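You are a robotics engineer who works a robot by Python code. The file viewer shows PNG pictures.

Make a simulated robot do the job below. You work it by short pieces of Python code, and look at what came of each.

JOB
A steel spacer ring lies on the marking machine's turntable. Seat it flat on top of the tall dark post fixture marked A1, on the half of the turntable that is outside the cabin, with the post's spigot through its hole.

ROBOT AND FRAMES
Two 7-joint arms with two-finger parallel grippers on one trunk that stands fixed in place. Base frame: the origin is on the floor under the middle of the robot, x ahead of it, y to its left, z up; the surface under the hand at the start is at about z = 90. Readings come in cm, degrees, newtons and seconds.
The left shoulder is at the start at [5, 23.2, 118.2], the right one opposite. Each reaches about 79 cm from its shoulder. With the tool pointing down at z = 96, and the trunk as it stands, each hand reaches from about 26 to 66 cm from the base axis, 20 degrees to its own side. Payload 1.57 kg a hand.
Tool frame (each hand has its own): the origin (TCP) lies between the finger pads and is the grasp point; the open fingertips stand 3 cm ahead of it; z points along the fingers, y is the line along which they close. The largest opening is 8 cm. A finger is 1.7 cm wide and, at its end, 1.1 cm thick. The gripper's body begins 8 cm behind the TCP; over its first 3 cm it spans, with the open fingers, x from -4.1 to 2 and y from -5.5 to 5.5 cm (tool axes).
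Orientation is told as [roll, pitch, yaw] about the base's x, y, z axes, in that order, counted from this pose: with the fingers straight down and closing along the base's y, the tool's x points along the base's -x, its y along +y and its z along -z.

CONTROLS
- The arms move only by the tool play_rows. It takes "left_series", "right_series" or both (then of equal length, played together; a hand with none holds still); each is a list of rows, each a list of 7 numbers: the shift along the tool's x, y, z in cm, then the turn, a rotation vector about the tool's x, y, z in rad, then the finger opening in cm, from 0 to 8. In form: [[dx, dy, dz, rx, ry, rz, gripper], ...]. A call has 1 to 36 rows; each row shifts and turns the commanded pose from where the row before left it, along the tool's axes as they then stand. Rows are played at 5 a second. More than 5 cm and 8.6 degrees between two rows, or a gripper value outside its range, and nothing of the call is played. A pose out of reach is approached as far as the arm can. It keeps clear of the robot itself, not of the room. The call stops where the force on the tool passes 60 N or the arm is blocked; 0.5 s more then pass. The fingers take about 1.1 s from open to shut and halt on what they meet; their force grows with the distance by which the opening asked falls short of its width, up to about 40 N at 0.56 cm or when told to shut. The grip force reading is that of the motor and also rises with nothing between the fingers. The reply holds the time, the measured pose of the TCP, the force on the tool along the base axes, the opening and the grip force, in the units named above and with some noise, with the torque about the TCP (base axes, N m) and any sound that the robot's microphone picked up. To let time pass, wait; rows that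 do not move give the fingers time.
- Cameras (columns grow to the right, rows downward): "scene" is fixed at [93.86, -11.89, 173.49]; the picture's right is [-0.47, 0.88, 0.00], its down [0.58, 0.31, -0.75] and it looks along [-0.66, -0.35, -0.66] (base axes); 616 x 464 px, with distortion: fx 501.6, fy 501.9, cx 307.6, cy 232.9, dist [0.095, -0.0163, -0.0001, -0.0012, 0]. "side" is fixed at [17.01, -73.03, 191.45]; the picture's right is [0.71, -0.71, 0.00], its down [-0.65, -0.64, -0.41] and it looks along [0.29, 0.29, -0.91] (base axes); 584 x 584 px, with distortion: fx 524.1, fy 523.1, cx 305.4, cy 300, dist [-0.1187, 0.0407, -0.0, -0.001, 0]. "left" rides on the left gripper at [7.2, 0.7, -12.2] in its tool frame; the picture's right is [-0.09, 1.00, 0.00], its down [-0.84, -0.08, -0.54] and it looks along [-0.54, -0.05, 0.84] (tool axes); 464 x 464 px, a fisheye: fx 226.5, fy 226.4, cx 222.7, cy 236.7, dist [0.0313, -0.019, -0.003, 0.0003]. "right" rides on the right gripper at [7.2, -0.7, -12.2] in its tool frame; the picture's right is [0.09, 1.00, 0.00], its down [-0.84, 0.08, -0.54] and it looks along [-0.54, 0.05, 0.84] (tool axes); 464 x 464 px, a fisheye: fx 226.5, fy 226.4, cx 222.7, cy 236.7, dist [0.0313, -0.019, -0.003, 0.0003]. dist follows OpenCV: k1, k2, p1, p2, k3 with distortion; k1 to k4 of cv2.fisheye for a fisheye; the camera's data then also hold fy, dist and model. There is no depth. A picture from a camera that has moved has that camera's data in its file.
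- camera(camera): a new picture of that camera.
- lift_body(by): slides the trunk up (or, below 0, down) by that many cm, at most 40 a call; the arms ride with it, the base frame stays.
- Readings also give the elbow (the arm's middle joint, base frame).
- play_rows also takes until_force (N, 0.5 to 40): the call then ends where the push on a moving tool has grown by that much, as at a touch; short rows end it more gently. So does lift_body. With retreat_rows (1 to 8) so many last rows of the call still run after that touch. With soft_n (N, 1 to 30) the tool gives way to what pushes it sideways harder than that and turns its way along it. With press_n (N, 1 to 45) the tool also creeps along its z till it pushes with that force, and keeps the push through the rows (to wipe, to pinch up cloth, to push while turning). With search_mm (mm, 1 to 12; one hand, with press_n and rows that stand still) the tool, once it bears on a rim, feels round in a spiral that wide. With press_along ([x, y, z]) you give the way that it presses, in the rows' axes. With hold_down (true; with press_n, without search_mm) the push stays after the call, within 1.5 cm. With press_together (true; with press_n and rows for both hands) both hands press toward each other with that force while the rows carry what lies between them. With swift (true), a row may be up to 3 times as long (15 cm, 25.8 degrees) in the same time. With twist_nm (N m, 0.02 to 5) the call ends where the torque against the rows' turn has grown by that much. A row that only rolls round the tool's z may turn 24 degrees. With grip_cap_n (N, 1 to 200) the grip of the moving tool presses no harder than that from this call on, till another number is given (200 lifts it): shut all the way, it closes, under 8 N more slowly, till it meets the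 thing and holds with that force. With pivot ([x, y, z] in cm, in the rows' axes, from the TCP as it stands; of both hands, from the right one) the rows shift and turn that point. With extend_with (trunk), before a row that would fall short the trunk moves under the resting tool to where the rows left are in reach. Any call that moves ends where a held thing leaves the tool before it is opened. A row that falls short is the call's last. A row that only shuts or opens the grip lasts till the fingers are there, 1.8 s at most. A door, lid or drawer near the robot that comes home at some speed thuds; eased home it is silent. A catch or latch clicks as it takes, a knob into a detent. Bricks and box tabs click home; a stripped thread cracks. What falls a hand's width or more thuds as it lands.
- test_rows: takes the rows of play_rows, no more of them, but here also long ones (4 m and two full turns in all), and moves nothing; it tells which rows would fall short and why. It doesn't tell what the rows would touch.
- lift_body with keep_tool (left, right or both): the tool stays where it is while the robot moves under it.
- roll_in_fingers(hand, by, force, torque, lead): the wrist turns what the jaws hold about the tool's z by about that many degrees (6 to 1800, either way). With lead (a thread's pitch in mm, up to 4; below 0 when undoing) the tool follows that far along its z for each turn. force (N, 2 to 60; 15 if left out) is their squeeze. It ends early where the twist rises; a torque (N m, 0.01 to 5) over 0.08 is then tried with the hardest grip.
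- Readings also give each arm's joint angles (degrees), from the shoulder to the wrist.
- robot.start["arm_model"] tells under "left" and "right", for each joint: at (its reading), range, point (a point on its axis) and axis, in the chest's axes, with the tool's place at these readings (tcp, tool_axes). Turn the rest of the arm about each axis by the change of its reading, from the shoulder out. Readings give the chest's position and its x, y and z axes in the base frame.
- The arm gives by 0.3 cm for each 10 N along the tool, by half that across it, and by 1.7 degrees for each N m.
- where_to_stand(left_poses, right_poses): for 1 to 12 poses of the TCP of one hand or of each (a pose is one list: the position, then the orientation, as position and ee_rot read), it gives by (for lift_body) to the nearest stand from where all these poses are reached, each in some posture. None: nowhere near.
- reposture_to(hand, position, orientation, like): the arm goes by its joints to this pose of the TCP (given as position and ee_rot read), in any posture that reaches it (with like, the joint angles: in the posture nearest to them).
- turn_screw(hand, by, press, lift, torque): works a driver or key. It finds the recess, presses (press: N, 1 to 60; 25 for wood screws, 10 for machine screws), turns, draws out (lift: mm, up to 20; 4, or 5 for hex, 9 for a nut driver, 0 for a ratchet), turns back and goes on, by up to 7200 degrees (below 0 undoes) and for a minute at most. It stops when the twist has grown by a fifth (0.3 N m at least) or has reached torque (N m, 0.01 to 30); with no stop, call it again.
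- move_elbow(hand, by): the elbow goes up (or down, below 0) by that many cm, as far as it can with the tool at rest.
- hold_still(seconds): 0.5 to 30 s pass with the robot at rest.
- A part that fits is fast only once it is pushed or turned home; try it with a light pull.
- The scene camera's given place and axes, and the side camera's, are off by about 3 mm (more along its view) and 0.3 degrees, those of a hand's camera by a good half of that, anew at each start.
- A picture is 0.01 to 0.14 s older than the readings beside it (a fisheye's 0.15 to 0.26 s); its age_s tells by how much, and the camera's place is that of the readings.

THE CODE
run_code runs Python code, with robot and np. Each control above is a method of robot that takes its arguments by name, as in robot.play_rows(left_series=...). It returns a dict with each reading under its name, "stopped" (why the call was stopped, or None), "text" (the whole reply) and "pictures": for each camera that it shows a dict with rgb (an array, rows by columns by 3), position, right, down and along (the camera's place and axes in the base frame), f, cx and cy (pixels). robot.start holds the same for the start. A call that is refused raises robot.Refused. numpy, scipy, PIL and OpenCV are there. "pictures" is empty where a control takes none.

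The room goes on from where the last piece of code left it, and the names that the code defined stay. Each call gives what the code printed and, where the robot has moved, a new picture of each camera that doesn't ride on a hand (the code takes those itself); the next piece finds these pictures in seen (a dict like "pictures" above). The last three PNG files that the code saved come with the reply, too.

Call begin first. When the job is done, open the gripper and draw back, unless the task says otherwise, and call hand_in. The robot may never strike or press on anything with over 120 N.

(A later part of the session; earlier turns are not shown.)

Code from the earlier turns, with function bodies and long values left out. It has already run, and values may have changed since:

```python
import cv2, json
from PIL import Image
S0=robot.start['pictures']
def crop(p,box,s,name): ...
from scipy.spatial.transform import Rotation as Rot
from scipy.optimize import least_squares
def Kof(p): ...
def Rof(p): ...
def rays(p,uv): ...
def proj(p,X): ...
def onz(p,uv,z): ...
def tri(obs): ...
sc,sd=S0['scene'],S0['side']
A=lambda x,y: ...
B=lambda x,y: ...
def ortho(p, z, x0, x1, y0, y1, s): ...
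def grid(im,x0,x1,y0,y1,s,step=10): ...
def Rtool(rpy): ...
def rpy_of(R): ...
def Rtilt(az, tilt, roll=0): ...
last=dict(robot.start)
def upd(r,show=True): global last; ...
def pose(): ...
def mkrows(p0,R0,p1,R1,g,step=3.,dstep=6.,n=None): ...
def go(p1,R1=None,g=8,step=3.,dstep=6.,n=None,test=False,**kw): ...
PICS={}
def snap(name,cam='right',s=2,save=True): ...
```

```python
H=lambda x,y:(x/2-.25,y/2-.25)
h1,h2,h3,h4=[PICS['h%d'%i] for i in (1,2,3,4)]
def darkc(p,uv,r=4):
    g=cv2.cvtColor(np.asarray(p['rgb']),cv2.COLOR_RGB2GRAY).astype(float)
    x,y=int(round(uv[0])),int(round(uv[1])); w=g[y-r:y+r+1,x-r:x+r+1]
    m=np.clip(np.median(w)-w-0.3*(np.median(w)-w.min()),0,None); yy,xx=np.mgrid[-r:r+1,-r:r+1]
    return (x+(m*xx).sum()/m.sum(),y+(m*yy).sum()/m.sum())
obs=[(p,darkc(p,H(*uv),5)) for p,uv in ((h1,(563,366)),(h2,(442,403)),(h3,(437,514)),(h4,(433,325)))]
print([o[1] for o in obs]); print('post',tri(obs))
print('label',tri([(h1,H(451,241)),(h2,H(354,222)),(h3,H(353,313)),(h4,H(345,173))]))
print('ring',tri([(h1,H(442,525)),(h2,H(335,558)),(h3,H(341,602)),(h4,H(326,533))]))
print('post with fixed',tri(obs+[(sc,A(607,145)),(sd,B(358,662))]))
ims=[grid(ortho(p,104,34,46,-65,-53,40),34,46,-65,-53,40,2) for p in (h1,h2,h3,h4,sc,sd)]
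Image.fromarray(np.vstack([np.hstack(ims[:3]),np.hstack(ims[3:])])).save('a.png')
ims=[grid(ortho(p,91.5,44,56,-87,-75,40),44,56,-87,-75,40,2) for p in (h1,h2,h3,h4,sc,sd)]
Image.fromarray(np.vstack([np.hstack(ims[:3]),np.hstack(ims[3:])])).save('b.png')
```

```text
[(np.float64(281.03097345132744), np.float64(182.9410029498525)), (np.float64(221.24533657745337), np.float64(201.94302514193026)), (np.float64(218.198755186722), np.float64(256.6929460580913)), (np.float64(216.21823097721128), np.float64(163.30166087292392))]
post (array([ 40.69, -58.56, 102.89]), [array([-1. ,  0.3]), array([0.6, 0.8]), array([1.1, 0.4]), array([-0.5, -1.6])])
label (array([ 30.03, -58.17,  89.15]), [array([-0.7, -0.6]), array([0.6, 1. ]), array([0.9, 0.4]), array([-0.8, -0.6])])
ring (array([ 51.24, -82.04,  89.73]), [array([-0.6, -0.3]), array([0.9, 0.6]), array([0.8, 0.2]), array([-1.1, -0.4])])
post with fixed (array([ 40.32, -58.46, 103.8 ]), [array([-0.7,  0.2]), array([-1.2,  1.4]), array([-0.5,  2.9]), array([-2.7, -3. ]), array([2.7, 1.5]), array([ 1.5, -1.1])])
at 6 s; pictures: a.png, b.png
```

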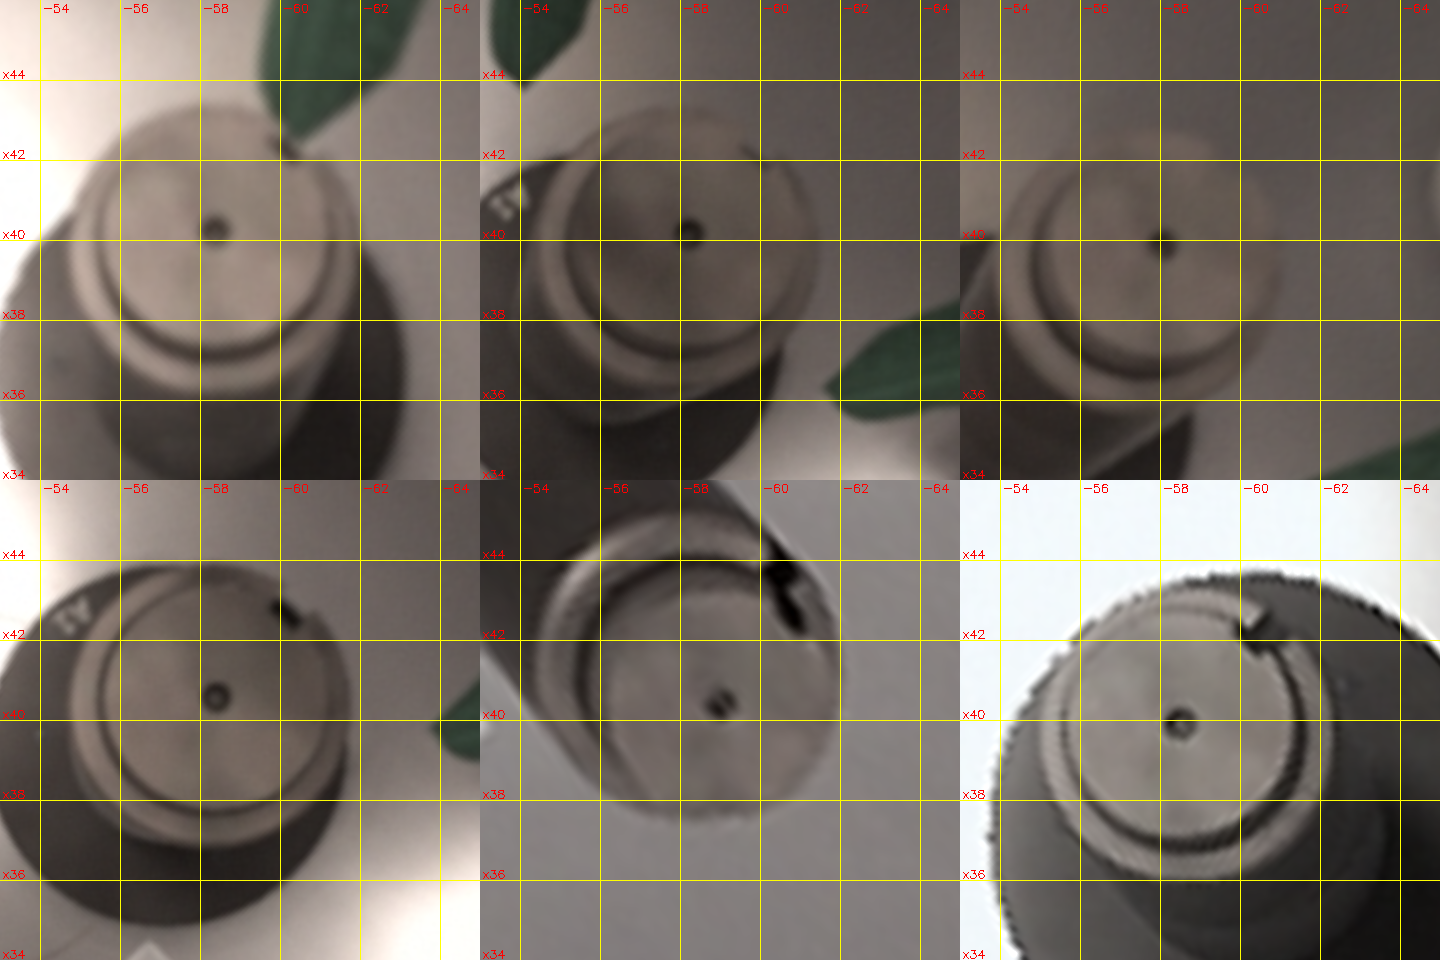

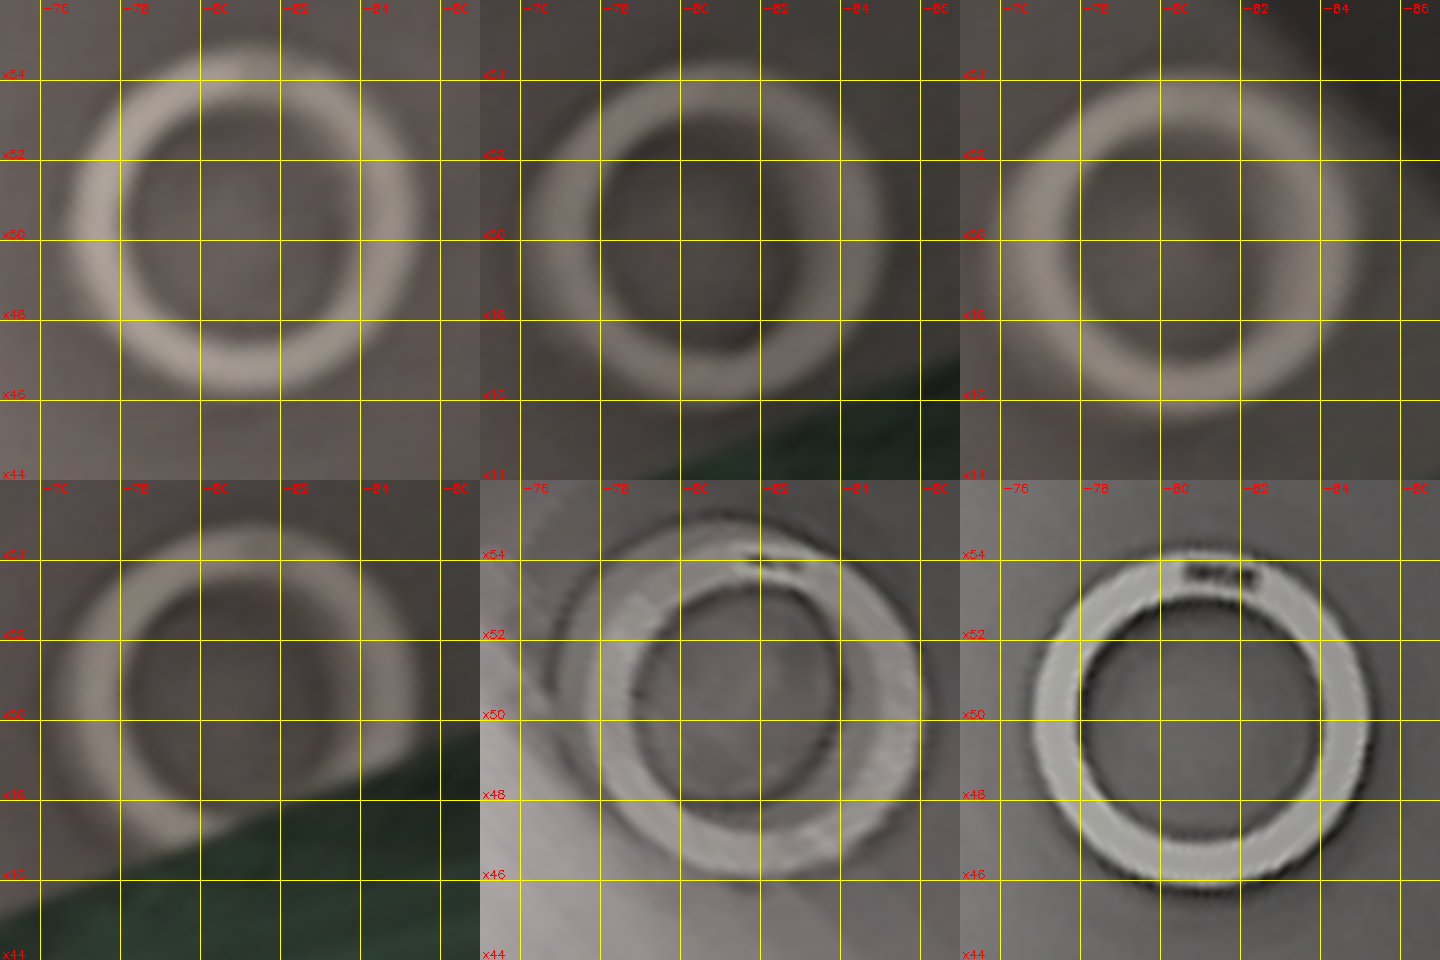

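```python
r=upd(robot.hold_still(seconds=1.5))
print(r['text'])
go([30,-68,117],Rtilt(-45,0))
R1=Rtool([0,0,50]); print(go([30,-68,117],R1,test=True,dstep=8))
go([30,-68,117],R1,dstep=8)
R2=Rtool([0,0,145]); print(go([29,-69,112],R2,test=True,dstep=8))
go([29,-69,112],R2,dstep=8,g=3)
upd(robot.hold_still(seconds=1))
snap('h5')
```

```text
t 7.5 stop None pos [42.8, -59.61, 110.95] rot [0.2, 0.2, -44.9] F [-0.4, 0.2, 0.0] T [0.0, 0.01, -0.02] gap 7.99 gf 0.1 q [109.7, 17.7, 89.7, 49.8, 72.0, 97.9, 156.2] elb [30.9, -34.04, 127.55] chest [0.06, -0.06, 118.24]
time: 7.5
left_position: [34.25, -5.81, 122.85]
left_ee_rot: [0.0, 0.0, -0.1]
left_force: [-0.8, 0.1, -0.3]
left_mean force: [-0.05, -0.22, -0.07]
left_wrist_torque: [-0.02, -0.01, 0.0]
left_finger_gap: 8.01
left_grasp_force: 0.1
left_joint angles: [122.6, -1.1, -78.2, 74.4, -60.1, 107.5, -96.3]
left_elbow: [29.8, 20.63, 134.11]
right_position: [42.8, -59.61, 110.95]
right_ee_rot: [0.2, 0.2, -44.9]
right_force: [-0.4, 0.2, 0.0]
right_mean force: [0.01, -0.04, 0.03]
right_wrist_torque: [0.0, 0.01, -0.02]
right_finger_gap: 7.99
right_grasp_force: 0.1
right_joint angles: [109.7, 17.7, 89.7, 49.8, 72.0, 97.9, 156.2]
right_elbow: [30.9, -34.04, 127.55]
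trunk travel left (down, up): [-35.0, 9.3]
chest position: [0.06, -0.06, 118.24]
chest axes: [[1.0, 0.0, 0.0], [0.0, 1.0, 0.0], [0.0, 0.0, 1.0]]
t 9.1 stop None pos [30.28, -67.93, 117.2] rot [-0.2, 0.0, -44.9] F [0.0, -0.7, -0.1] T [0.04, -0.01, 0.0] gap 7.99 gf 0.0 q [121.6, 32.7, 79.5, 44.9, 65.8, 102.7, 142.0] elb [24.79, -40.9, 131.07] chest [0.07, -0.05, 118.24]
every row is in reach
t 11.8 stop None pos [29.88, -68.07, 116.84] rot [-0.2, -0.1, 50.0] F [-0.4, -0.1, 0.4] T [-0.01, 0.03, 0.0] gap 7.99 gf 0.1 q [128.0, 32.4, 89.1, 45.3, 53.5, 98.1, 49.4] elb [23.91, -40.68, 132.78] chest [-0.05, 0.03, 118.03]
every row is in reach
t 14.6 stop None pos [29.1, -69.16, 112.33] rot [0.1, -0.2, 144.7] F [0.2, 0.8, -1.0] T [-0.01, 0.01, -0.01] gap 2.94 gf 0.0 q [131.7, 34.2, 102.4, 50.7, 40.3, 86.7, -44.2] elb [22.55, -41.51, 133.25] chest [-0.02, 0.05, 118.18]
t 15.6 stop None pos [29.18, -69.12, 112.17] rot [0.1, -0.2, 144.6] F [0.2, 0.7, 0.7] T [0.03, -0.01, 0.01] gap 2.94 gf 0.0 q [131.7, 34.0, 102.4, 51.0, 40.3, 86.6, -44.1] elb [22.79, -41.29, 133.36] chest [-0.02, 0.06, 118.18]
at 16 s; pictures: scene, side, h5.png
```

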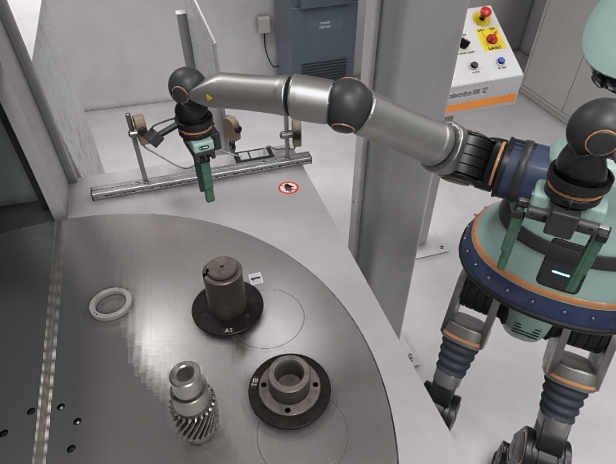

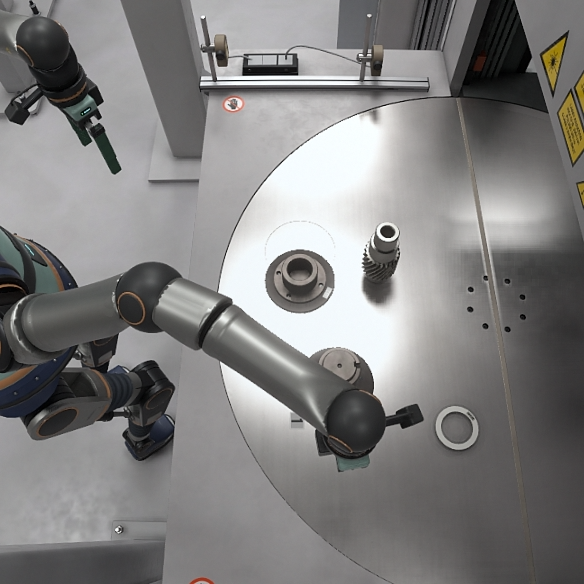

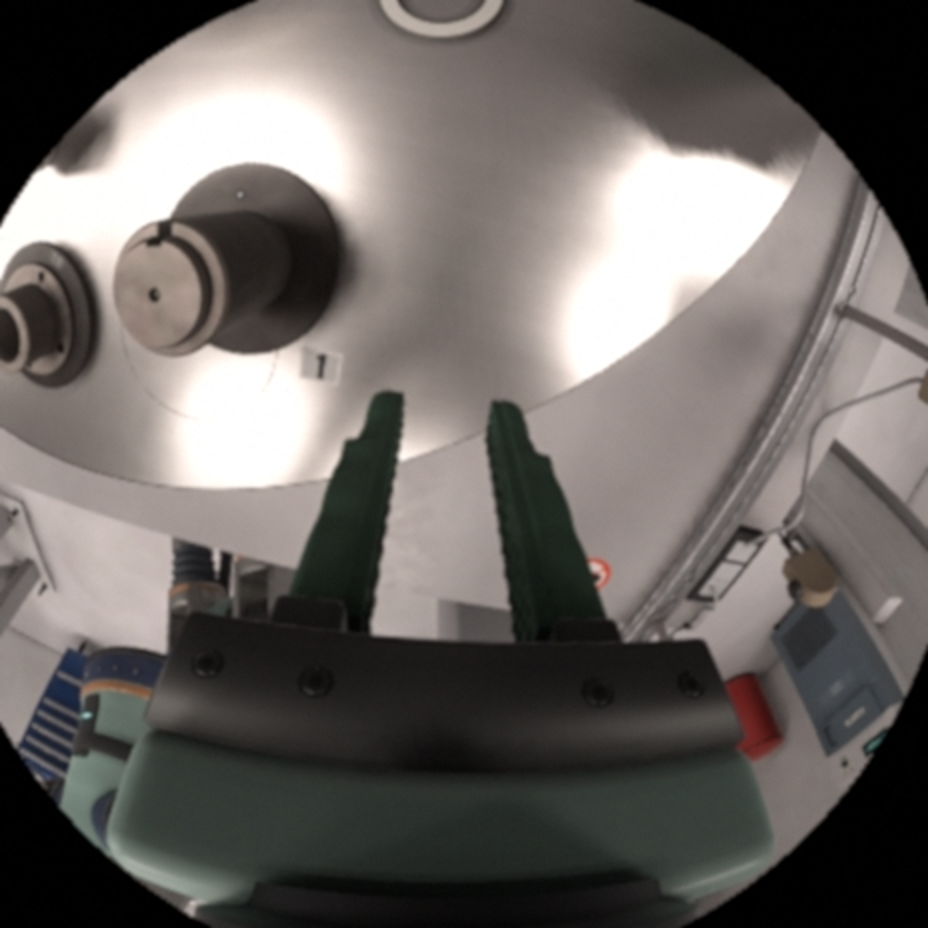

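```python
Rv=Rtool([0,0,145])
go([29,-69,96.5],Rv,g=3)
snap('h6')
go([29,-69,92],Rv,g=3,step=0.15,until_force=3)
print(last['text'])
snap('h7')
p,R=pose()
go(p+[0,0,4],Rv,g=3,step=1)
```

```text
t 17.2 stop None pos [28.92, -68.66, 96.45] rot [0.2, -0.3, 145.1] F [0.5, 0.1, -0.3] T [0.0, 0.01, 0.01] gap 2.94 gf 0.1 q [118.4, 37.3, 117.2, 63.1, 45.4, 65.6, -49.6] elb [25.28, -42.54, 128.02] chest [-0.02, -0.0, 118.29]
t 22.6 stop stopped in row 25 (right hand): the force on the tool changed by as much as was asked; the commanded pose now lies on the row's line, as far along as the tool got pos [29.06, -69.21, 93.03] rot [-0.2, -0.2, 145.2] F [-0.5, 0.1, 1.4] T [-0.03, -0.02, -0.01] gap 2.94 gf 0.1 q [113.3, 40.6, 121.6, 59.9, 46.8, 63.2, -49.5] elb [24.76, -43.7, 125.97] chest [-0.03, 0.01, 118.28]
time: 22.6
left_position: [34.25, -5.79, 122.85]
left_ee_rot: [0.0, 0.1, 0.0]
left_force: [-0.2, 0.6, -0.8]
left_wrist_torque: [0.02, 0.01, -0.03]
left_finger_gap: 8.01
left_grasp_force: 0.0
left_joint angles: [122.5, -1.1, -78.2, 74.5, -60.1, 107.5, -96.3]
left_elbow: [29.4, 20.77, 134.29]
right_position: [29.06, -69.21, 93.03]
right_ee_rot: [-0.2, -0.2, 145.2]
right_force: [-0.5, 0.1, 1.4]
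right_wrist_torque: [-0.03, -0.02, -0.01]
right_finger_gap: 2.94
right_grasp_force: 0.1
right_joint angles: [113.3, 40.6, 121.6, 59.9, 46.8, 63.2, -49.5]
right_elbow: [24.76, -43.7, 125.97]
right joints allow a turn about the tool's z of: [230.0, -150.0]
trunk travel left (down, up): [-35.2, 9.1]
chest position: [-0.03, 0.01, 118.28]
chest axes: [[1.0, 0.0, 0.0001], [0.0, 1.0, -0.0001], [-0.0001, 0.0001, 1.0]]
stopped in row 25 (right hand): the force on the tool changed by as much as was asked; the commanded pose now lies on the row's line, as far along as the tool got
t 23.9 stop None pos [28.86, -69.22, 97.11] rot [-0.1, 0.4, 145.2] F [0.7, 0.6, 0.8] T [0.02, -0.01, 0.0] gap 2.94 gf 0.0 q [118.7, 38.0, 116.5, 62.0, 45.8, 66.2, -49.9] elb [25.07, -42.8, 128.23] chest [-0.02, -0.01, 118.29]
at 24 s; pictures: scene, side, h6.png, h7.png
```

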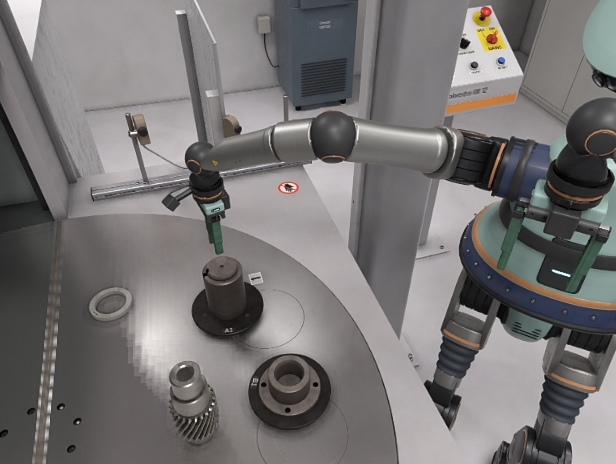

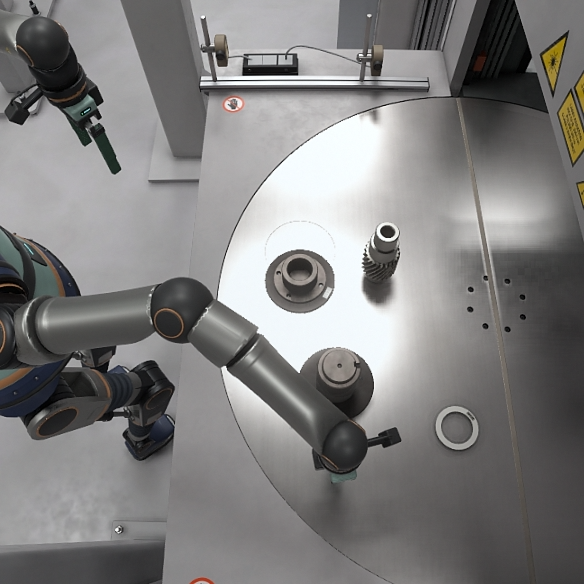

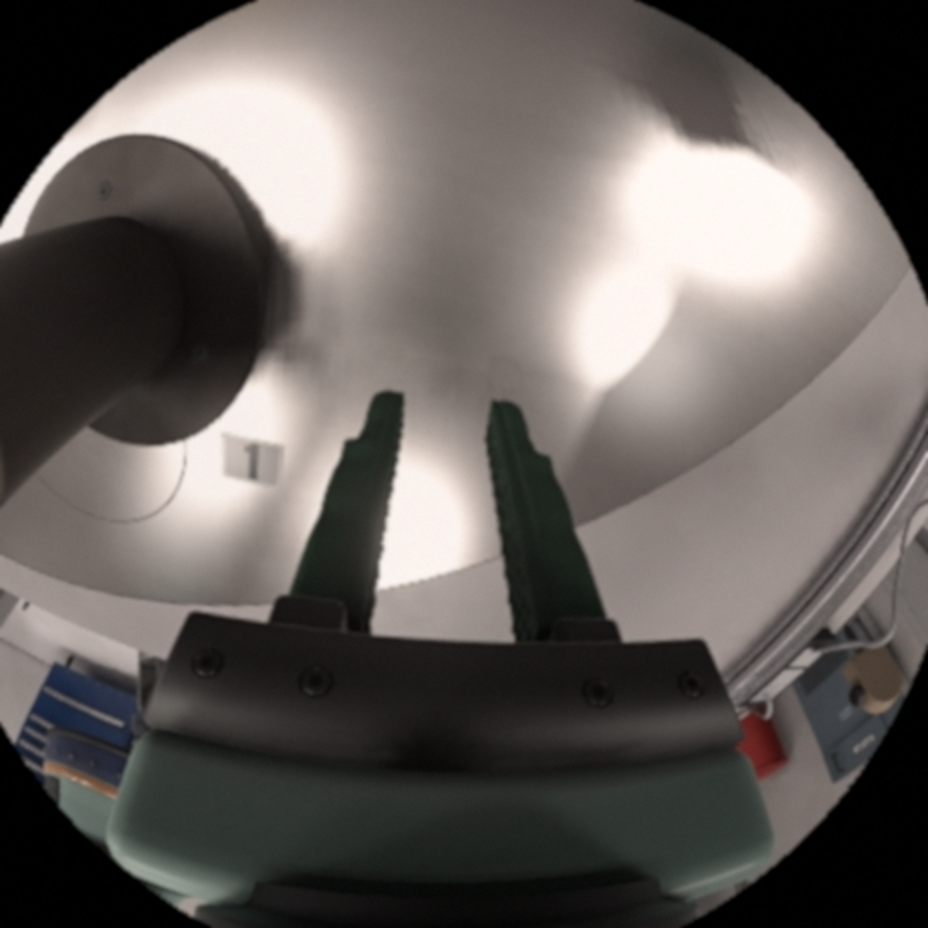

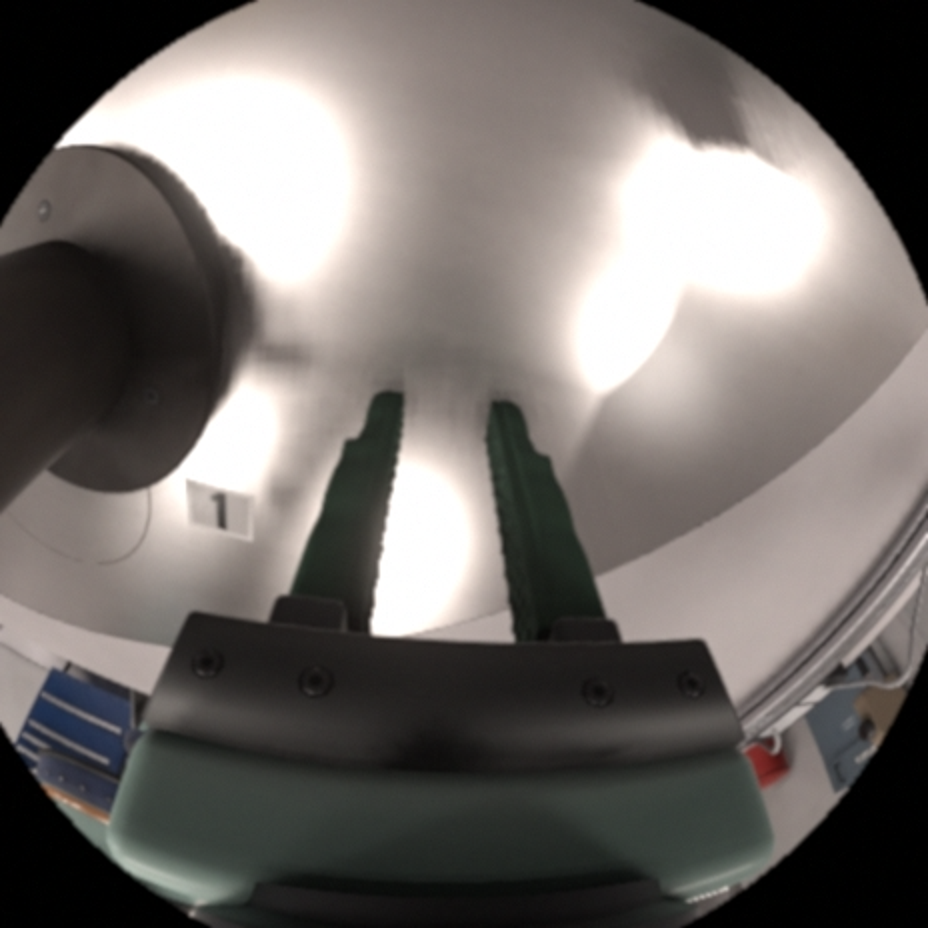

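```python
ring=np.array([50.4,-81.2]); post=np.array([40.6,-58.5])
def pinch_pose(c,az,t,zc,side=1):
    # zc: height of the lowest fingertip corner; that corner sits on the ring's cross line
    R=Rtilt(az,t,180); a=np.radians(az)
    left=np.array([-np.sin(a),np.cos(a)])
    corner=np.r_[c+side*3.65*left,zc]
    tip=corner+0.85*R[:,0]
    return tip-3*R[:,2],R
for az in (-20,-25,-30):
  for t in (45,50,55):
    p,R=pinch_pose(ring,az,t,90.2); W=p-21*R[:,2]
    print(az,t,p.round(1),'W',W.round(1),'dpost %.1f'%np.linalg.norm(W[:2]-post),'dsh %.1f'%np.linalg.norm(W-[5,-23.2,118.2]),go(p,R,test=True,step=4,dstep=8)[:300])
```

```text
-20 45 [ 50.2 -77.3  92.9] W [ 36.3 -72.2 107.8] dpost 14.3 dsh 59.0 right hand would fall short: row 6 (row 6: the arm is stretched; short by 1.3 cm and 2.0 degrees; the last pose is in reach with the trunk moved by -10.0 cm; with extend_with the robot looks for a place from which the rows are in reach)
-20 50 [ 50.  -77.2  92.8] W [ 34.9 -71.7 106.3] dpost 14.4 dsh 58.2 every row is in reach
-20 55 [ 49.8 -77.1  92.6] W [ 33.6 -71.2 104.7] dpost 14.5 dsh 57.5 every row is in reach
-25 45 [ 50.6 -77.2  92.9] W [ 37.1 -71.  107.8] dpost 13.0 dsh 58.5 right hand would fall short: row 6 (row 6: the arm is stretched; short by 0.3 cm and 1.0 degrees; the last pose is in reach with the trunk moved by -5.0 cm; with extend_with the robot looks for a place from which the rows are in reach)
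-25 50 [ 50.4 -77.2  92.8] W [ 35.8 -70.4 106.3] dpost 12.8 dsh 57.6 every row is in reach
-25 55 [ 50.2 -77.1  92.6] W [ 34.6 -69.8 104.7] dpost 12.8 dsh 56.8 every row is in reach
-30 45 [ 50.9 -77.3  92.9] W [ 38.  -69.9 107.8] dpost 11.6 dsh 58.1 every row is in reach
-30 50 [ 50.7 -77.2  92.8] W [ 36.8 -69.1 106.3] dpost 11.3 dsh 57.1 every row is in reach
-30 55 [ 50.5 -77.1  92.6] W [ 35.6 -68.5 104.7] dpost 11.1 dsh 56.3 every row is in reach
at 24 s; pictures: scene, side
```

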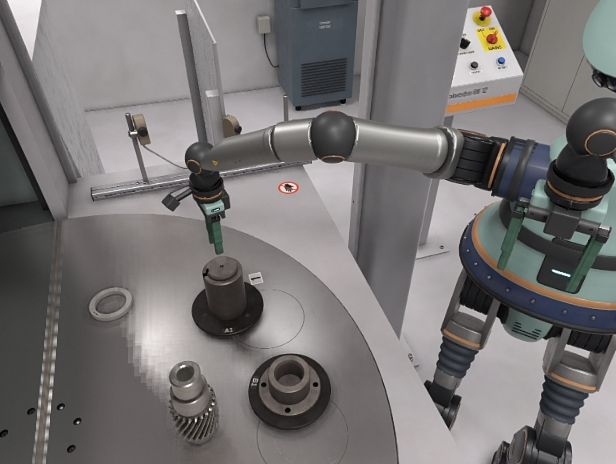

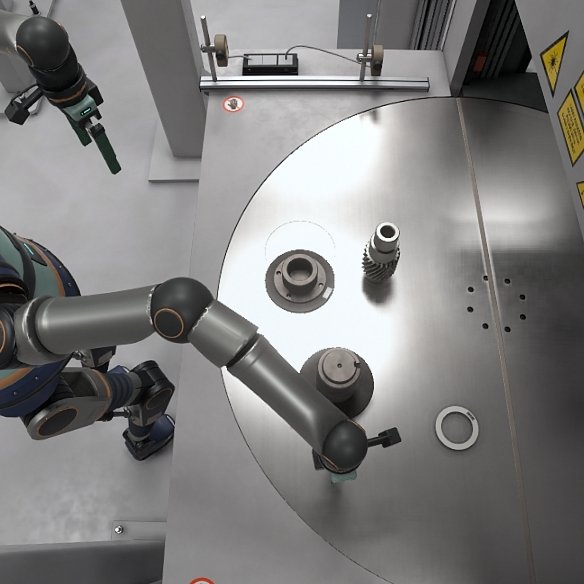

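```python
print('pillar base',onz(S0['right'],[H(464,133),H(440,100),H(510,100)],1.0).round(1))
upd(robot.lift_body(by=-4,keep_tool='right'))
p,R=pinch_pose(ring,-25,52,95.2)
go([29,-69,101],Rv,g=3.2)
print(go(p,R,test=True))
p0,R0=pose()
pm=(p0+p)/2; Rm=R0@Rot.from_rotvec(Rot.from_matrix(R0.T@R).as_rotvec()/2).as_matrix()
go(pm,Rm,g=3.2,step=1.5,dstep=4,until_force=10)
go(p,R,g=3.2,step=1.5,dstep=4,until_force=10)
snap('h8')
```

```text
pillar base [[-17.5 -45.6   1. ]
 [-26.8 -52.9   1. ]
 [-29.2 -34.2   1. ]]
t 25.1 stop None pos [28.85, -69.2, 97.16] rot [-0.1, 0.4, 145.2] F [0.3, 0.5, 0.3] T [0.0, 0.0, 0.01] gap 2.94 gf 0.0 q [122.8, 36.2, 112.4, 61.6, 44.4, 70.3, -49.2] elb [24.44, -42.07, 126.14] chest [-0.03, -0.03, 114.53]
t 25.9 stop None pos [29.06, -69.19, 101.07] rot [0.1, 0.0, 144.8] F [0.1, -0.1, 1.5] T [-0.02, -0.02, 0.04] gap 3.46 gf 0.1 q [126.0, 34.7, 108.5, 59.3, 43.0, 75.6, -47.5] elb [24.14, -41.65, 127.53] chest [-0.02, -0.04, 114.53]
every row is in reach
t 30.8 stop None pos [39.72, -72.86, 99.16] rot [-1.2, 25.8, 149.3] F [-0.1, -1.1, -0.7] T [-0.01, -0.01, -0.01] gap 3.24 gf 0.0 q [126.0, 37.8, 120.8, 57.6, 56.9, 53.1, -56.5] elb [23.59, -42.46, 126.75] chest [-0.02, -0.03, 114.53]
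t 36.0 stop None pos [50.12, -77.31, 97.66] rot [0.2, 52.1, 155.1] F [0.3, 1.0, 0.3] T [0.02, 0.0, -0.01] gap 3.24 gf 0.1 q [109.7, 46.6, 137.2, 39.5, 85.8, 39.7, -78.0] elb [23.83, -45.48, 119.41] chest [0.05, 0.09, 114.24]
at 36 s; pictures: scene, side, h8.png
```

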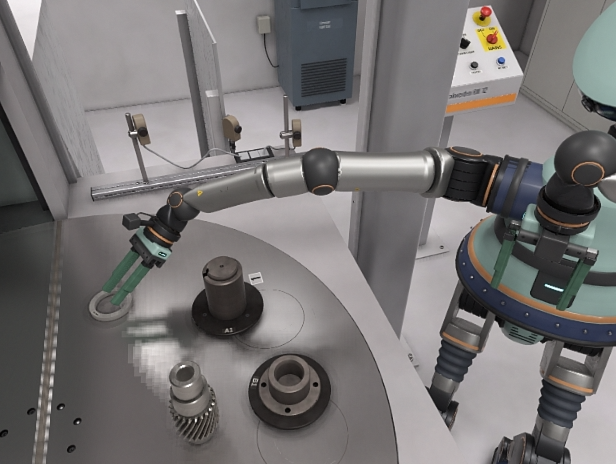

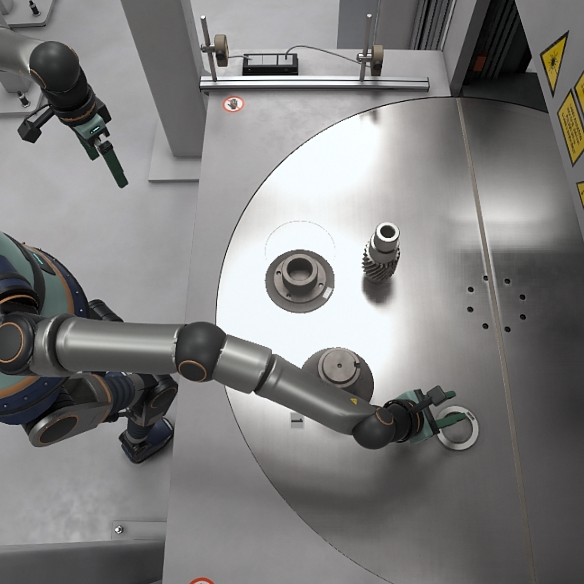

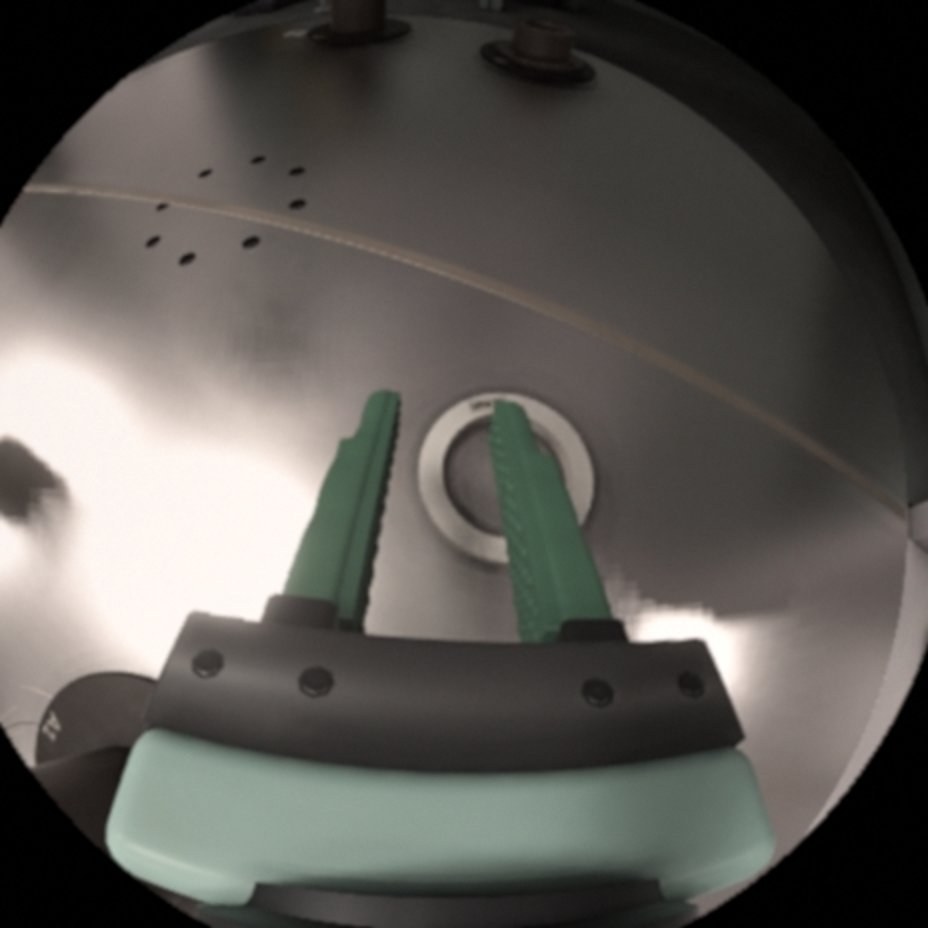

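```python
from scipy.ndimage import map_coordinates, gaussian_filter1d
def edge_pts(p,c,z,r0,sign,w=0.5,angs=np.arange(0,360,4),ex=np.array([1.,0,0]),ey=np.array([0,1.,0]),minstr=0):
    rgb=np.asarray(p['rgb']).astype(float); g=rgb.mean(2)
    green=((rgb[...,1]-rgb[...,0])>6).astype(np.uint8); green=cv2.dilate(green,np.ones((5,5),np.uint8))
    C=np.r_[c[:2],z]; out=[]
    rs=np.arange(r0-w,r0+w,0.01)
    for a in np.radians(angs):
        u=np.cos(a)*ex+np.sin(a)*ey
        uv=proj(p,C+rs[:,None]*u)
        if map_coordinates(green,[uv[:,1],uv[:,0]],order=0,cval=1).any(): continue
        v=map_coordinates(g,[uv[:,1],uv[:,0]],order=3)
        d=gaussian_filter1d(v,5,order=1)*sign; i=np.argmax(d)
        if 4<i<len(rs)-5 and d[i]>minstr: out.append(np.r_[C+rs[i]*u,d[i],a])
    return np.array(out)
def fitc(P,r=None):
    c0=P[:,:2].mean(0)
    if r is None:
        f=lambda x:np.hypot(P[:,0]-x[0],P[:,1]-x[1])-x[2]; s=least_squares(f,[*c0,3.5],loss='cauchy',f_scale=0.04)
    else:
        f=lambda x:np.hypot(P[:,0]-x[0],P[:,1]-x[1])-r; s=least_squares(f,c0,loss='cauchy',f_scale=0.04)
    return s.x.round(3),np.round(np.median(np.abs(s.fun)),3),len(P)
def showo(p,z,c,h=6,s=60,pts=(),circles=(),step=2):
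    x0,x1,y0,y1=c[0]-h,c[0]+h,c[1]-h,c[1]+h
    im=ortho(p,z,x0,x1,y0,y1,s)
    if step: im=grid(im,x0,x1,y0,y1,s,step)
    for P in pts:
        for q in P: cv2.circle(im,(int((y1-q[1])*s),int((x1-q[0])*s)),2,(255,0,0),-1)
    for (cx,cy,r) in circles: cv2.circle(im,(int((y1-cy)*s),int((x1-cx)*s)),int(r*s),(0,255,255),1)
    return im
h8=PICS['h8']
Po=edge_pts(h8,ring,91,4.2,-1,0.7); Pi=edge_pts(h8,ring,91,3.1,1,0.7)
print(fitc(Po),fitc(Pi))
Image.fromarray(showo(h8,91,ring,pts=(Po,Pi))).save('a.png')
```

```text
(array([ 50.68 , -81.267,   4.307]), np.float64(0.007), 61) (array([ 50.663, -81.267,   3.168]), np.float64(0.009), 33)
at 36 s; pictures: a.png
```

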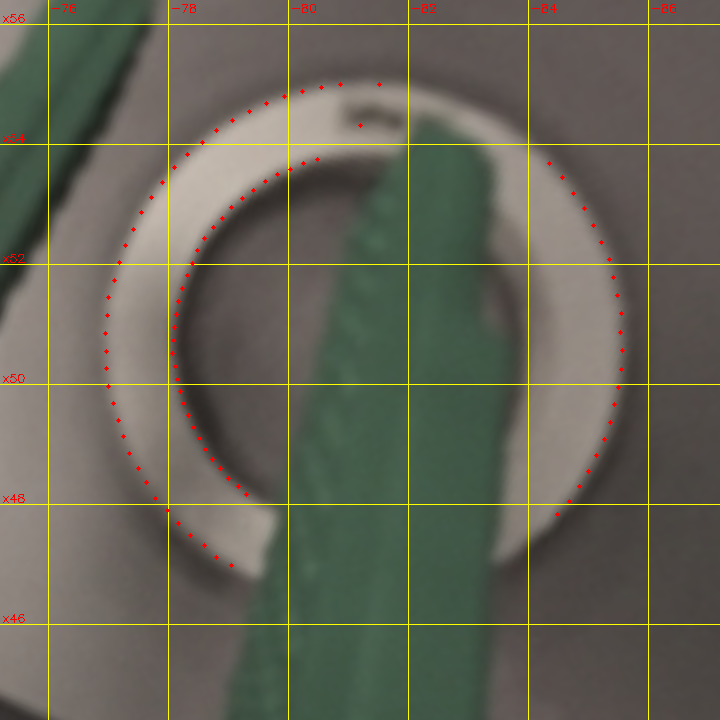

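```python
ring=np.array([50.67,-81.27]); a=np.radians(-25); fw=np.array([np.cos(a),np.sin(a)])
p,R=pinch_pose(ring+0.2*fw,-25,52,91.7)
go(p,R,g=3.2,step=0.5,until_force=4)
h=snap('h9')
Po=edge_pts(h,ring,91,4.28,-1,0.5); Pi=edge_pts(h,ring,91,3.15,1,0.5)
print(fitc(Po),fitc(Pi),'target',p)
```

```text
t 38.1 stop None pos [50.92, -77.15, 94.37] rot [-0.5, 52.0, 154.7] F [-0.3, 0.7, 0.3] T [0.02, 0.01, -0.04] gap 3.24 gf 0.0 q [95.8, 44.8, 130.0, 33.1, 102.9, 43.4, -75.8] elb [24.7, -44.9, 115.1] chest [-0.05, 0.01, 114.49]
(array([ 50.429, -81.019,   4.236]), np.float64(0.008), 76) (array([ 50.43 , -81.023,   3.123]), np.float64(0.011), 57) target [ 50.72555934 -77.26857834  94.21679357]
at 38 s; pictures: scene, side, h9.png
```

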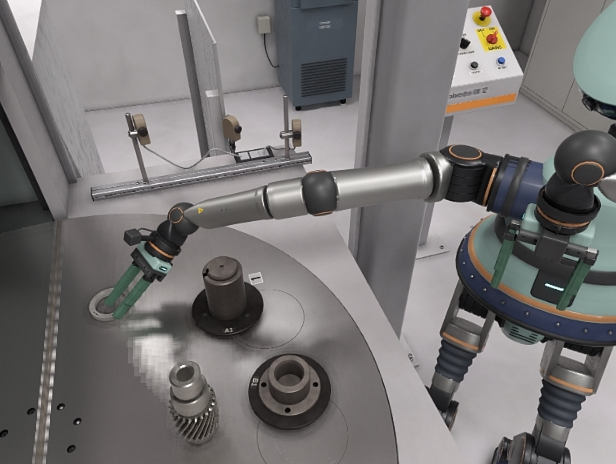

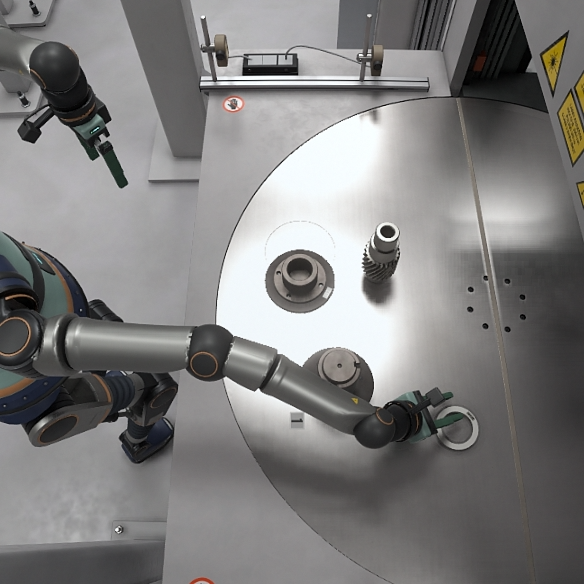

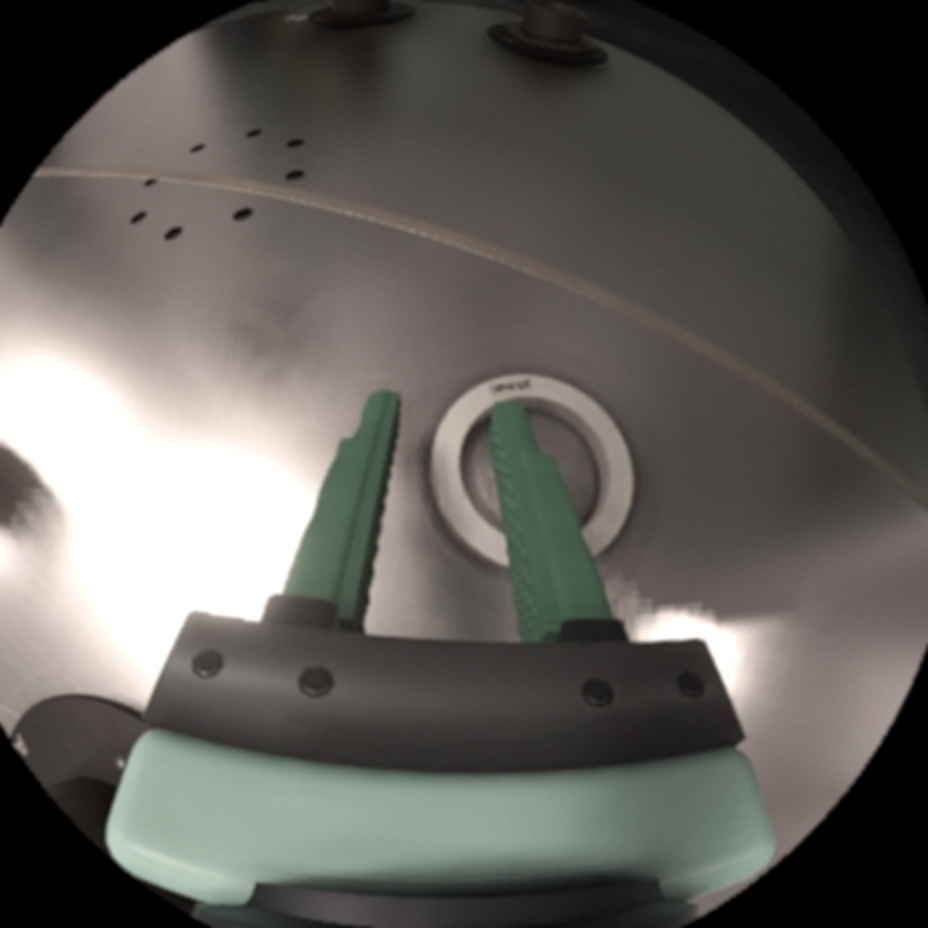

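```python
ring=np.array([50.43,-81.02])
p,R=pinch_pose(ring+0.1*fw,-25,52,89.6)
go(p,R,g=3.2,step=0.12,until_force=2.5)
upd(robot.hold_still(seconds=0.6)); print(last['right_mean force'])
h=snap('h10')
Po=edge_pts(h,ring,91,4.25,-1,0.5); Pi=edge_pts(h,ring,91,3.15,1,0.5)
print(fitc(Po),fitc(Pi))
p,R=pose(); print('corner',p+3*R[:,2]-0.85*R[:,0])
```

```text
t 42.1 stop stopped in row 17 (right hand): the force on the tool changed by as much as was asked; the commanded pose now lies on the row's line, as far along as the tool got pos [50.4, -76.83, 92.43] rot [-0.5, 52.0, 154.7] F [0.2, -0.6, -0.7] T [0.03, 0.03, 0.02] gap 3.24 gf 0.1 q [94.1, 44.0, 129.3, 35.2, 107.6, 43.8, -79.0] elb [25.06, -44.74, 114.22] chest [-0.05, -0.04, 113.98]
t 42.7 stop None pos [50.4, -76.83, 92.43] rot [-0.5, 51.9, 154.6] F [-0.1, -0.3, -0.6] T [0.01, 0.01, -0.01] gap 3.24 gf 0.1 q [94.1, 44.0, 129.3, 35.2, 107.6, 43.8, -79.0] elb [25.06, -44.74, 114.22] chest [-0.05, -0.04, 113.98]
[-0.13, 0.67, 0.19]
(array([ 50.507, -81.333,   4.308]), np.float64(0.007), 78) (array([ 50.256, -80.931,   2.984]), np.float64(0.139), 71)
corner [ 52.06996495 -77.5939766   89.91006809]
at 43 s; pictures: scene, side, h10.png
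```

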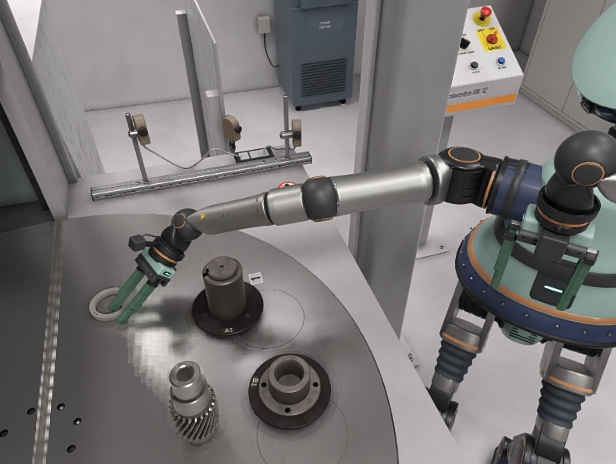

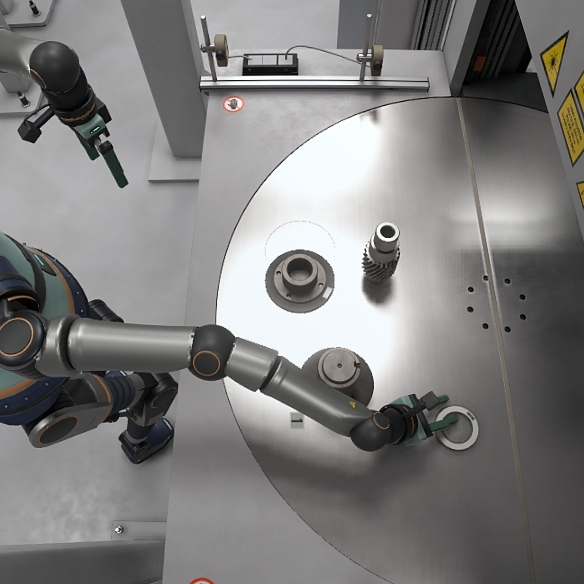

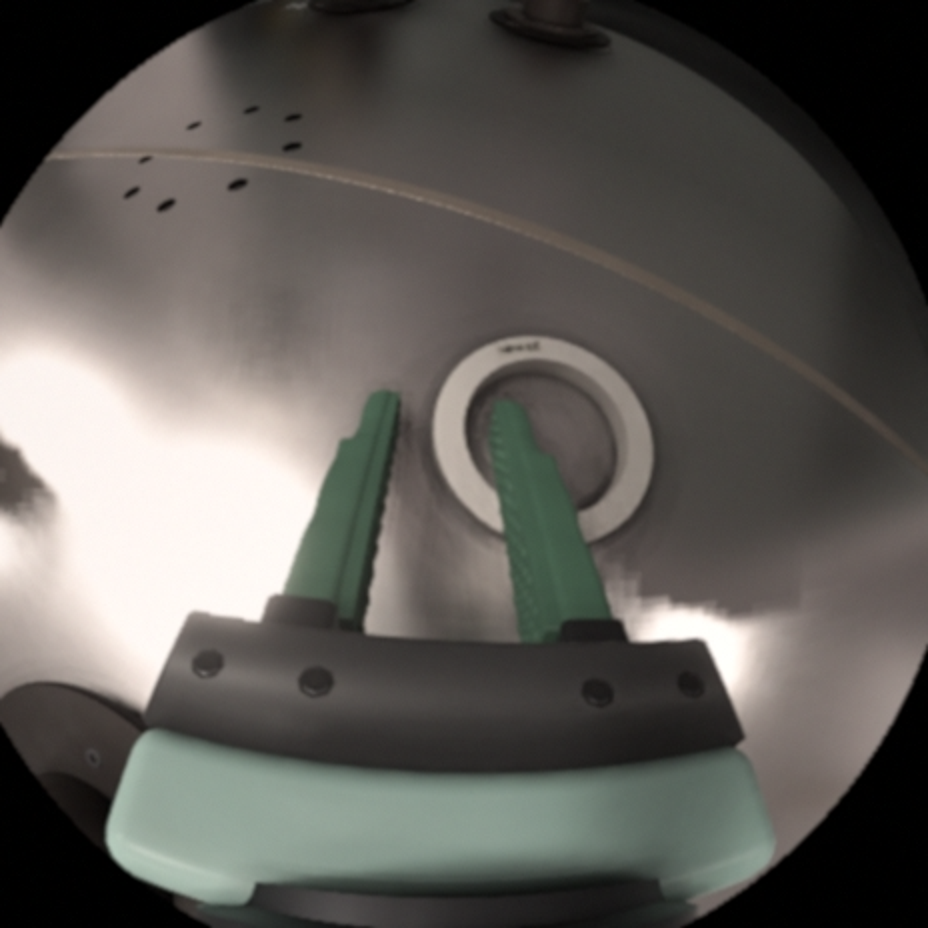

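```python
lf=np.array([-fw[1],fw[0]])
p,R=pose()
go(p+np.r_[-0.25*lf+0.25*fw,0.15],R,g=3.2,n=3)
def still(g,n=5,**kw): return upd(robot.play_rows(right_series=[[0,0,0,0,0,0,float(g)]]*n,**kw))
upd(robot.play_rows(right_series=[[0,0,0,0,0,0,g] for g in (2.8,2.4,2.0,1.7,1.4,1.1,0.8,0.4,0,0,0)]))
snap('h11')
def rel(d,g,n=None,step=1.,**kw):
    p,R=pose(); return go(p+np.array(d,float),R,g=g,step=step,n=n,**kw)
rel([0,0,1.5],0,step=0.25)
upd(robot.hold_still(seconds=1)); print(last['right_mean force'])
snap('h12')
```

```text
t 43.7 stop None pos [50.38, -77.34, 92.61] rot [-0.5, 51.9, 154.7] F [-0.2, -0.1, -0.3] T [-0.03, 0.01, -0.04] gap 3.24 gf 0.0 q [92.8, 44.4, 126.4, 32.6, 108.8, 44.9, -75.9] elb [25.14, -44.9, 113.19] chest [-0.08, -0.03, 113.52]
t 51.2 stop None pos [50.41, -77.29, 92.65] rot [0.1, 52.2, 155.0] F [-0.8, 0.6, 0.5] T [-0.02, -0.05, -0.05] gap 0.97 gf 39.8 q [93.3, 44.0, 126.6, 33.7, 109.4, 44.6, -77.3] elb [25.08, -44.68, 113.06] chest [-0.08, -0.01, 113.52]
t 52.7 stop None pos [50.55, -77.24, 94.24] rot [-0.3, 52.2, 154.8] F [0.0, 1.0, -1.7] T [0.08, 0.0, -0.02] gap 0.96 gf 38.8 q [96.2, 43.3, 124.4, 35.3, 108.1, 45.7, -76.3] elb [25.52, -44.77, 114.35] chest [-0.07, -0.03, 113.52]
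t 53.7 stop None pos [50.58, -77.24, 94.23] rot [-0.3, 52.2, 154.8] F [0.1, 0.0, -1.3] T [0.09, -0.01, -0.03] gap 0.96 gf 38.6 q [96.2, 43.3, 124.4, 35.3, 108.1, 45.7, -76.4] elb [25.52, -44.77, 114.35] chest [-0.07, -0.03, 113.52]
[0.03, 0.19, -2.34]
at 54 s; pictures: scene, side, h11.png, h12.png
```

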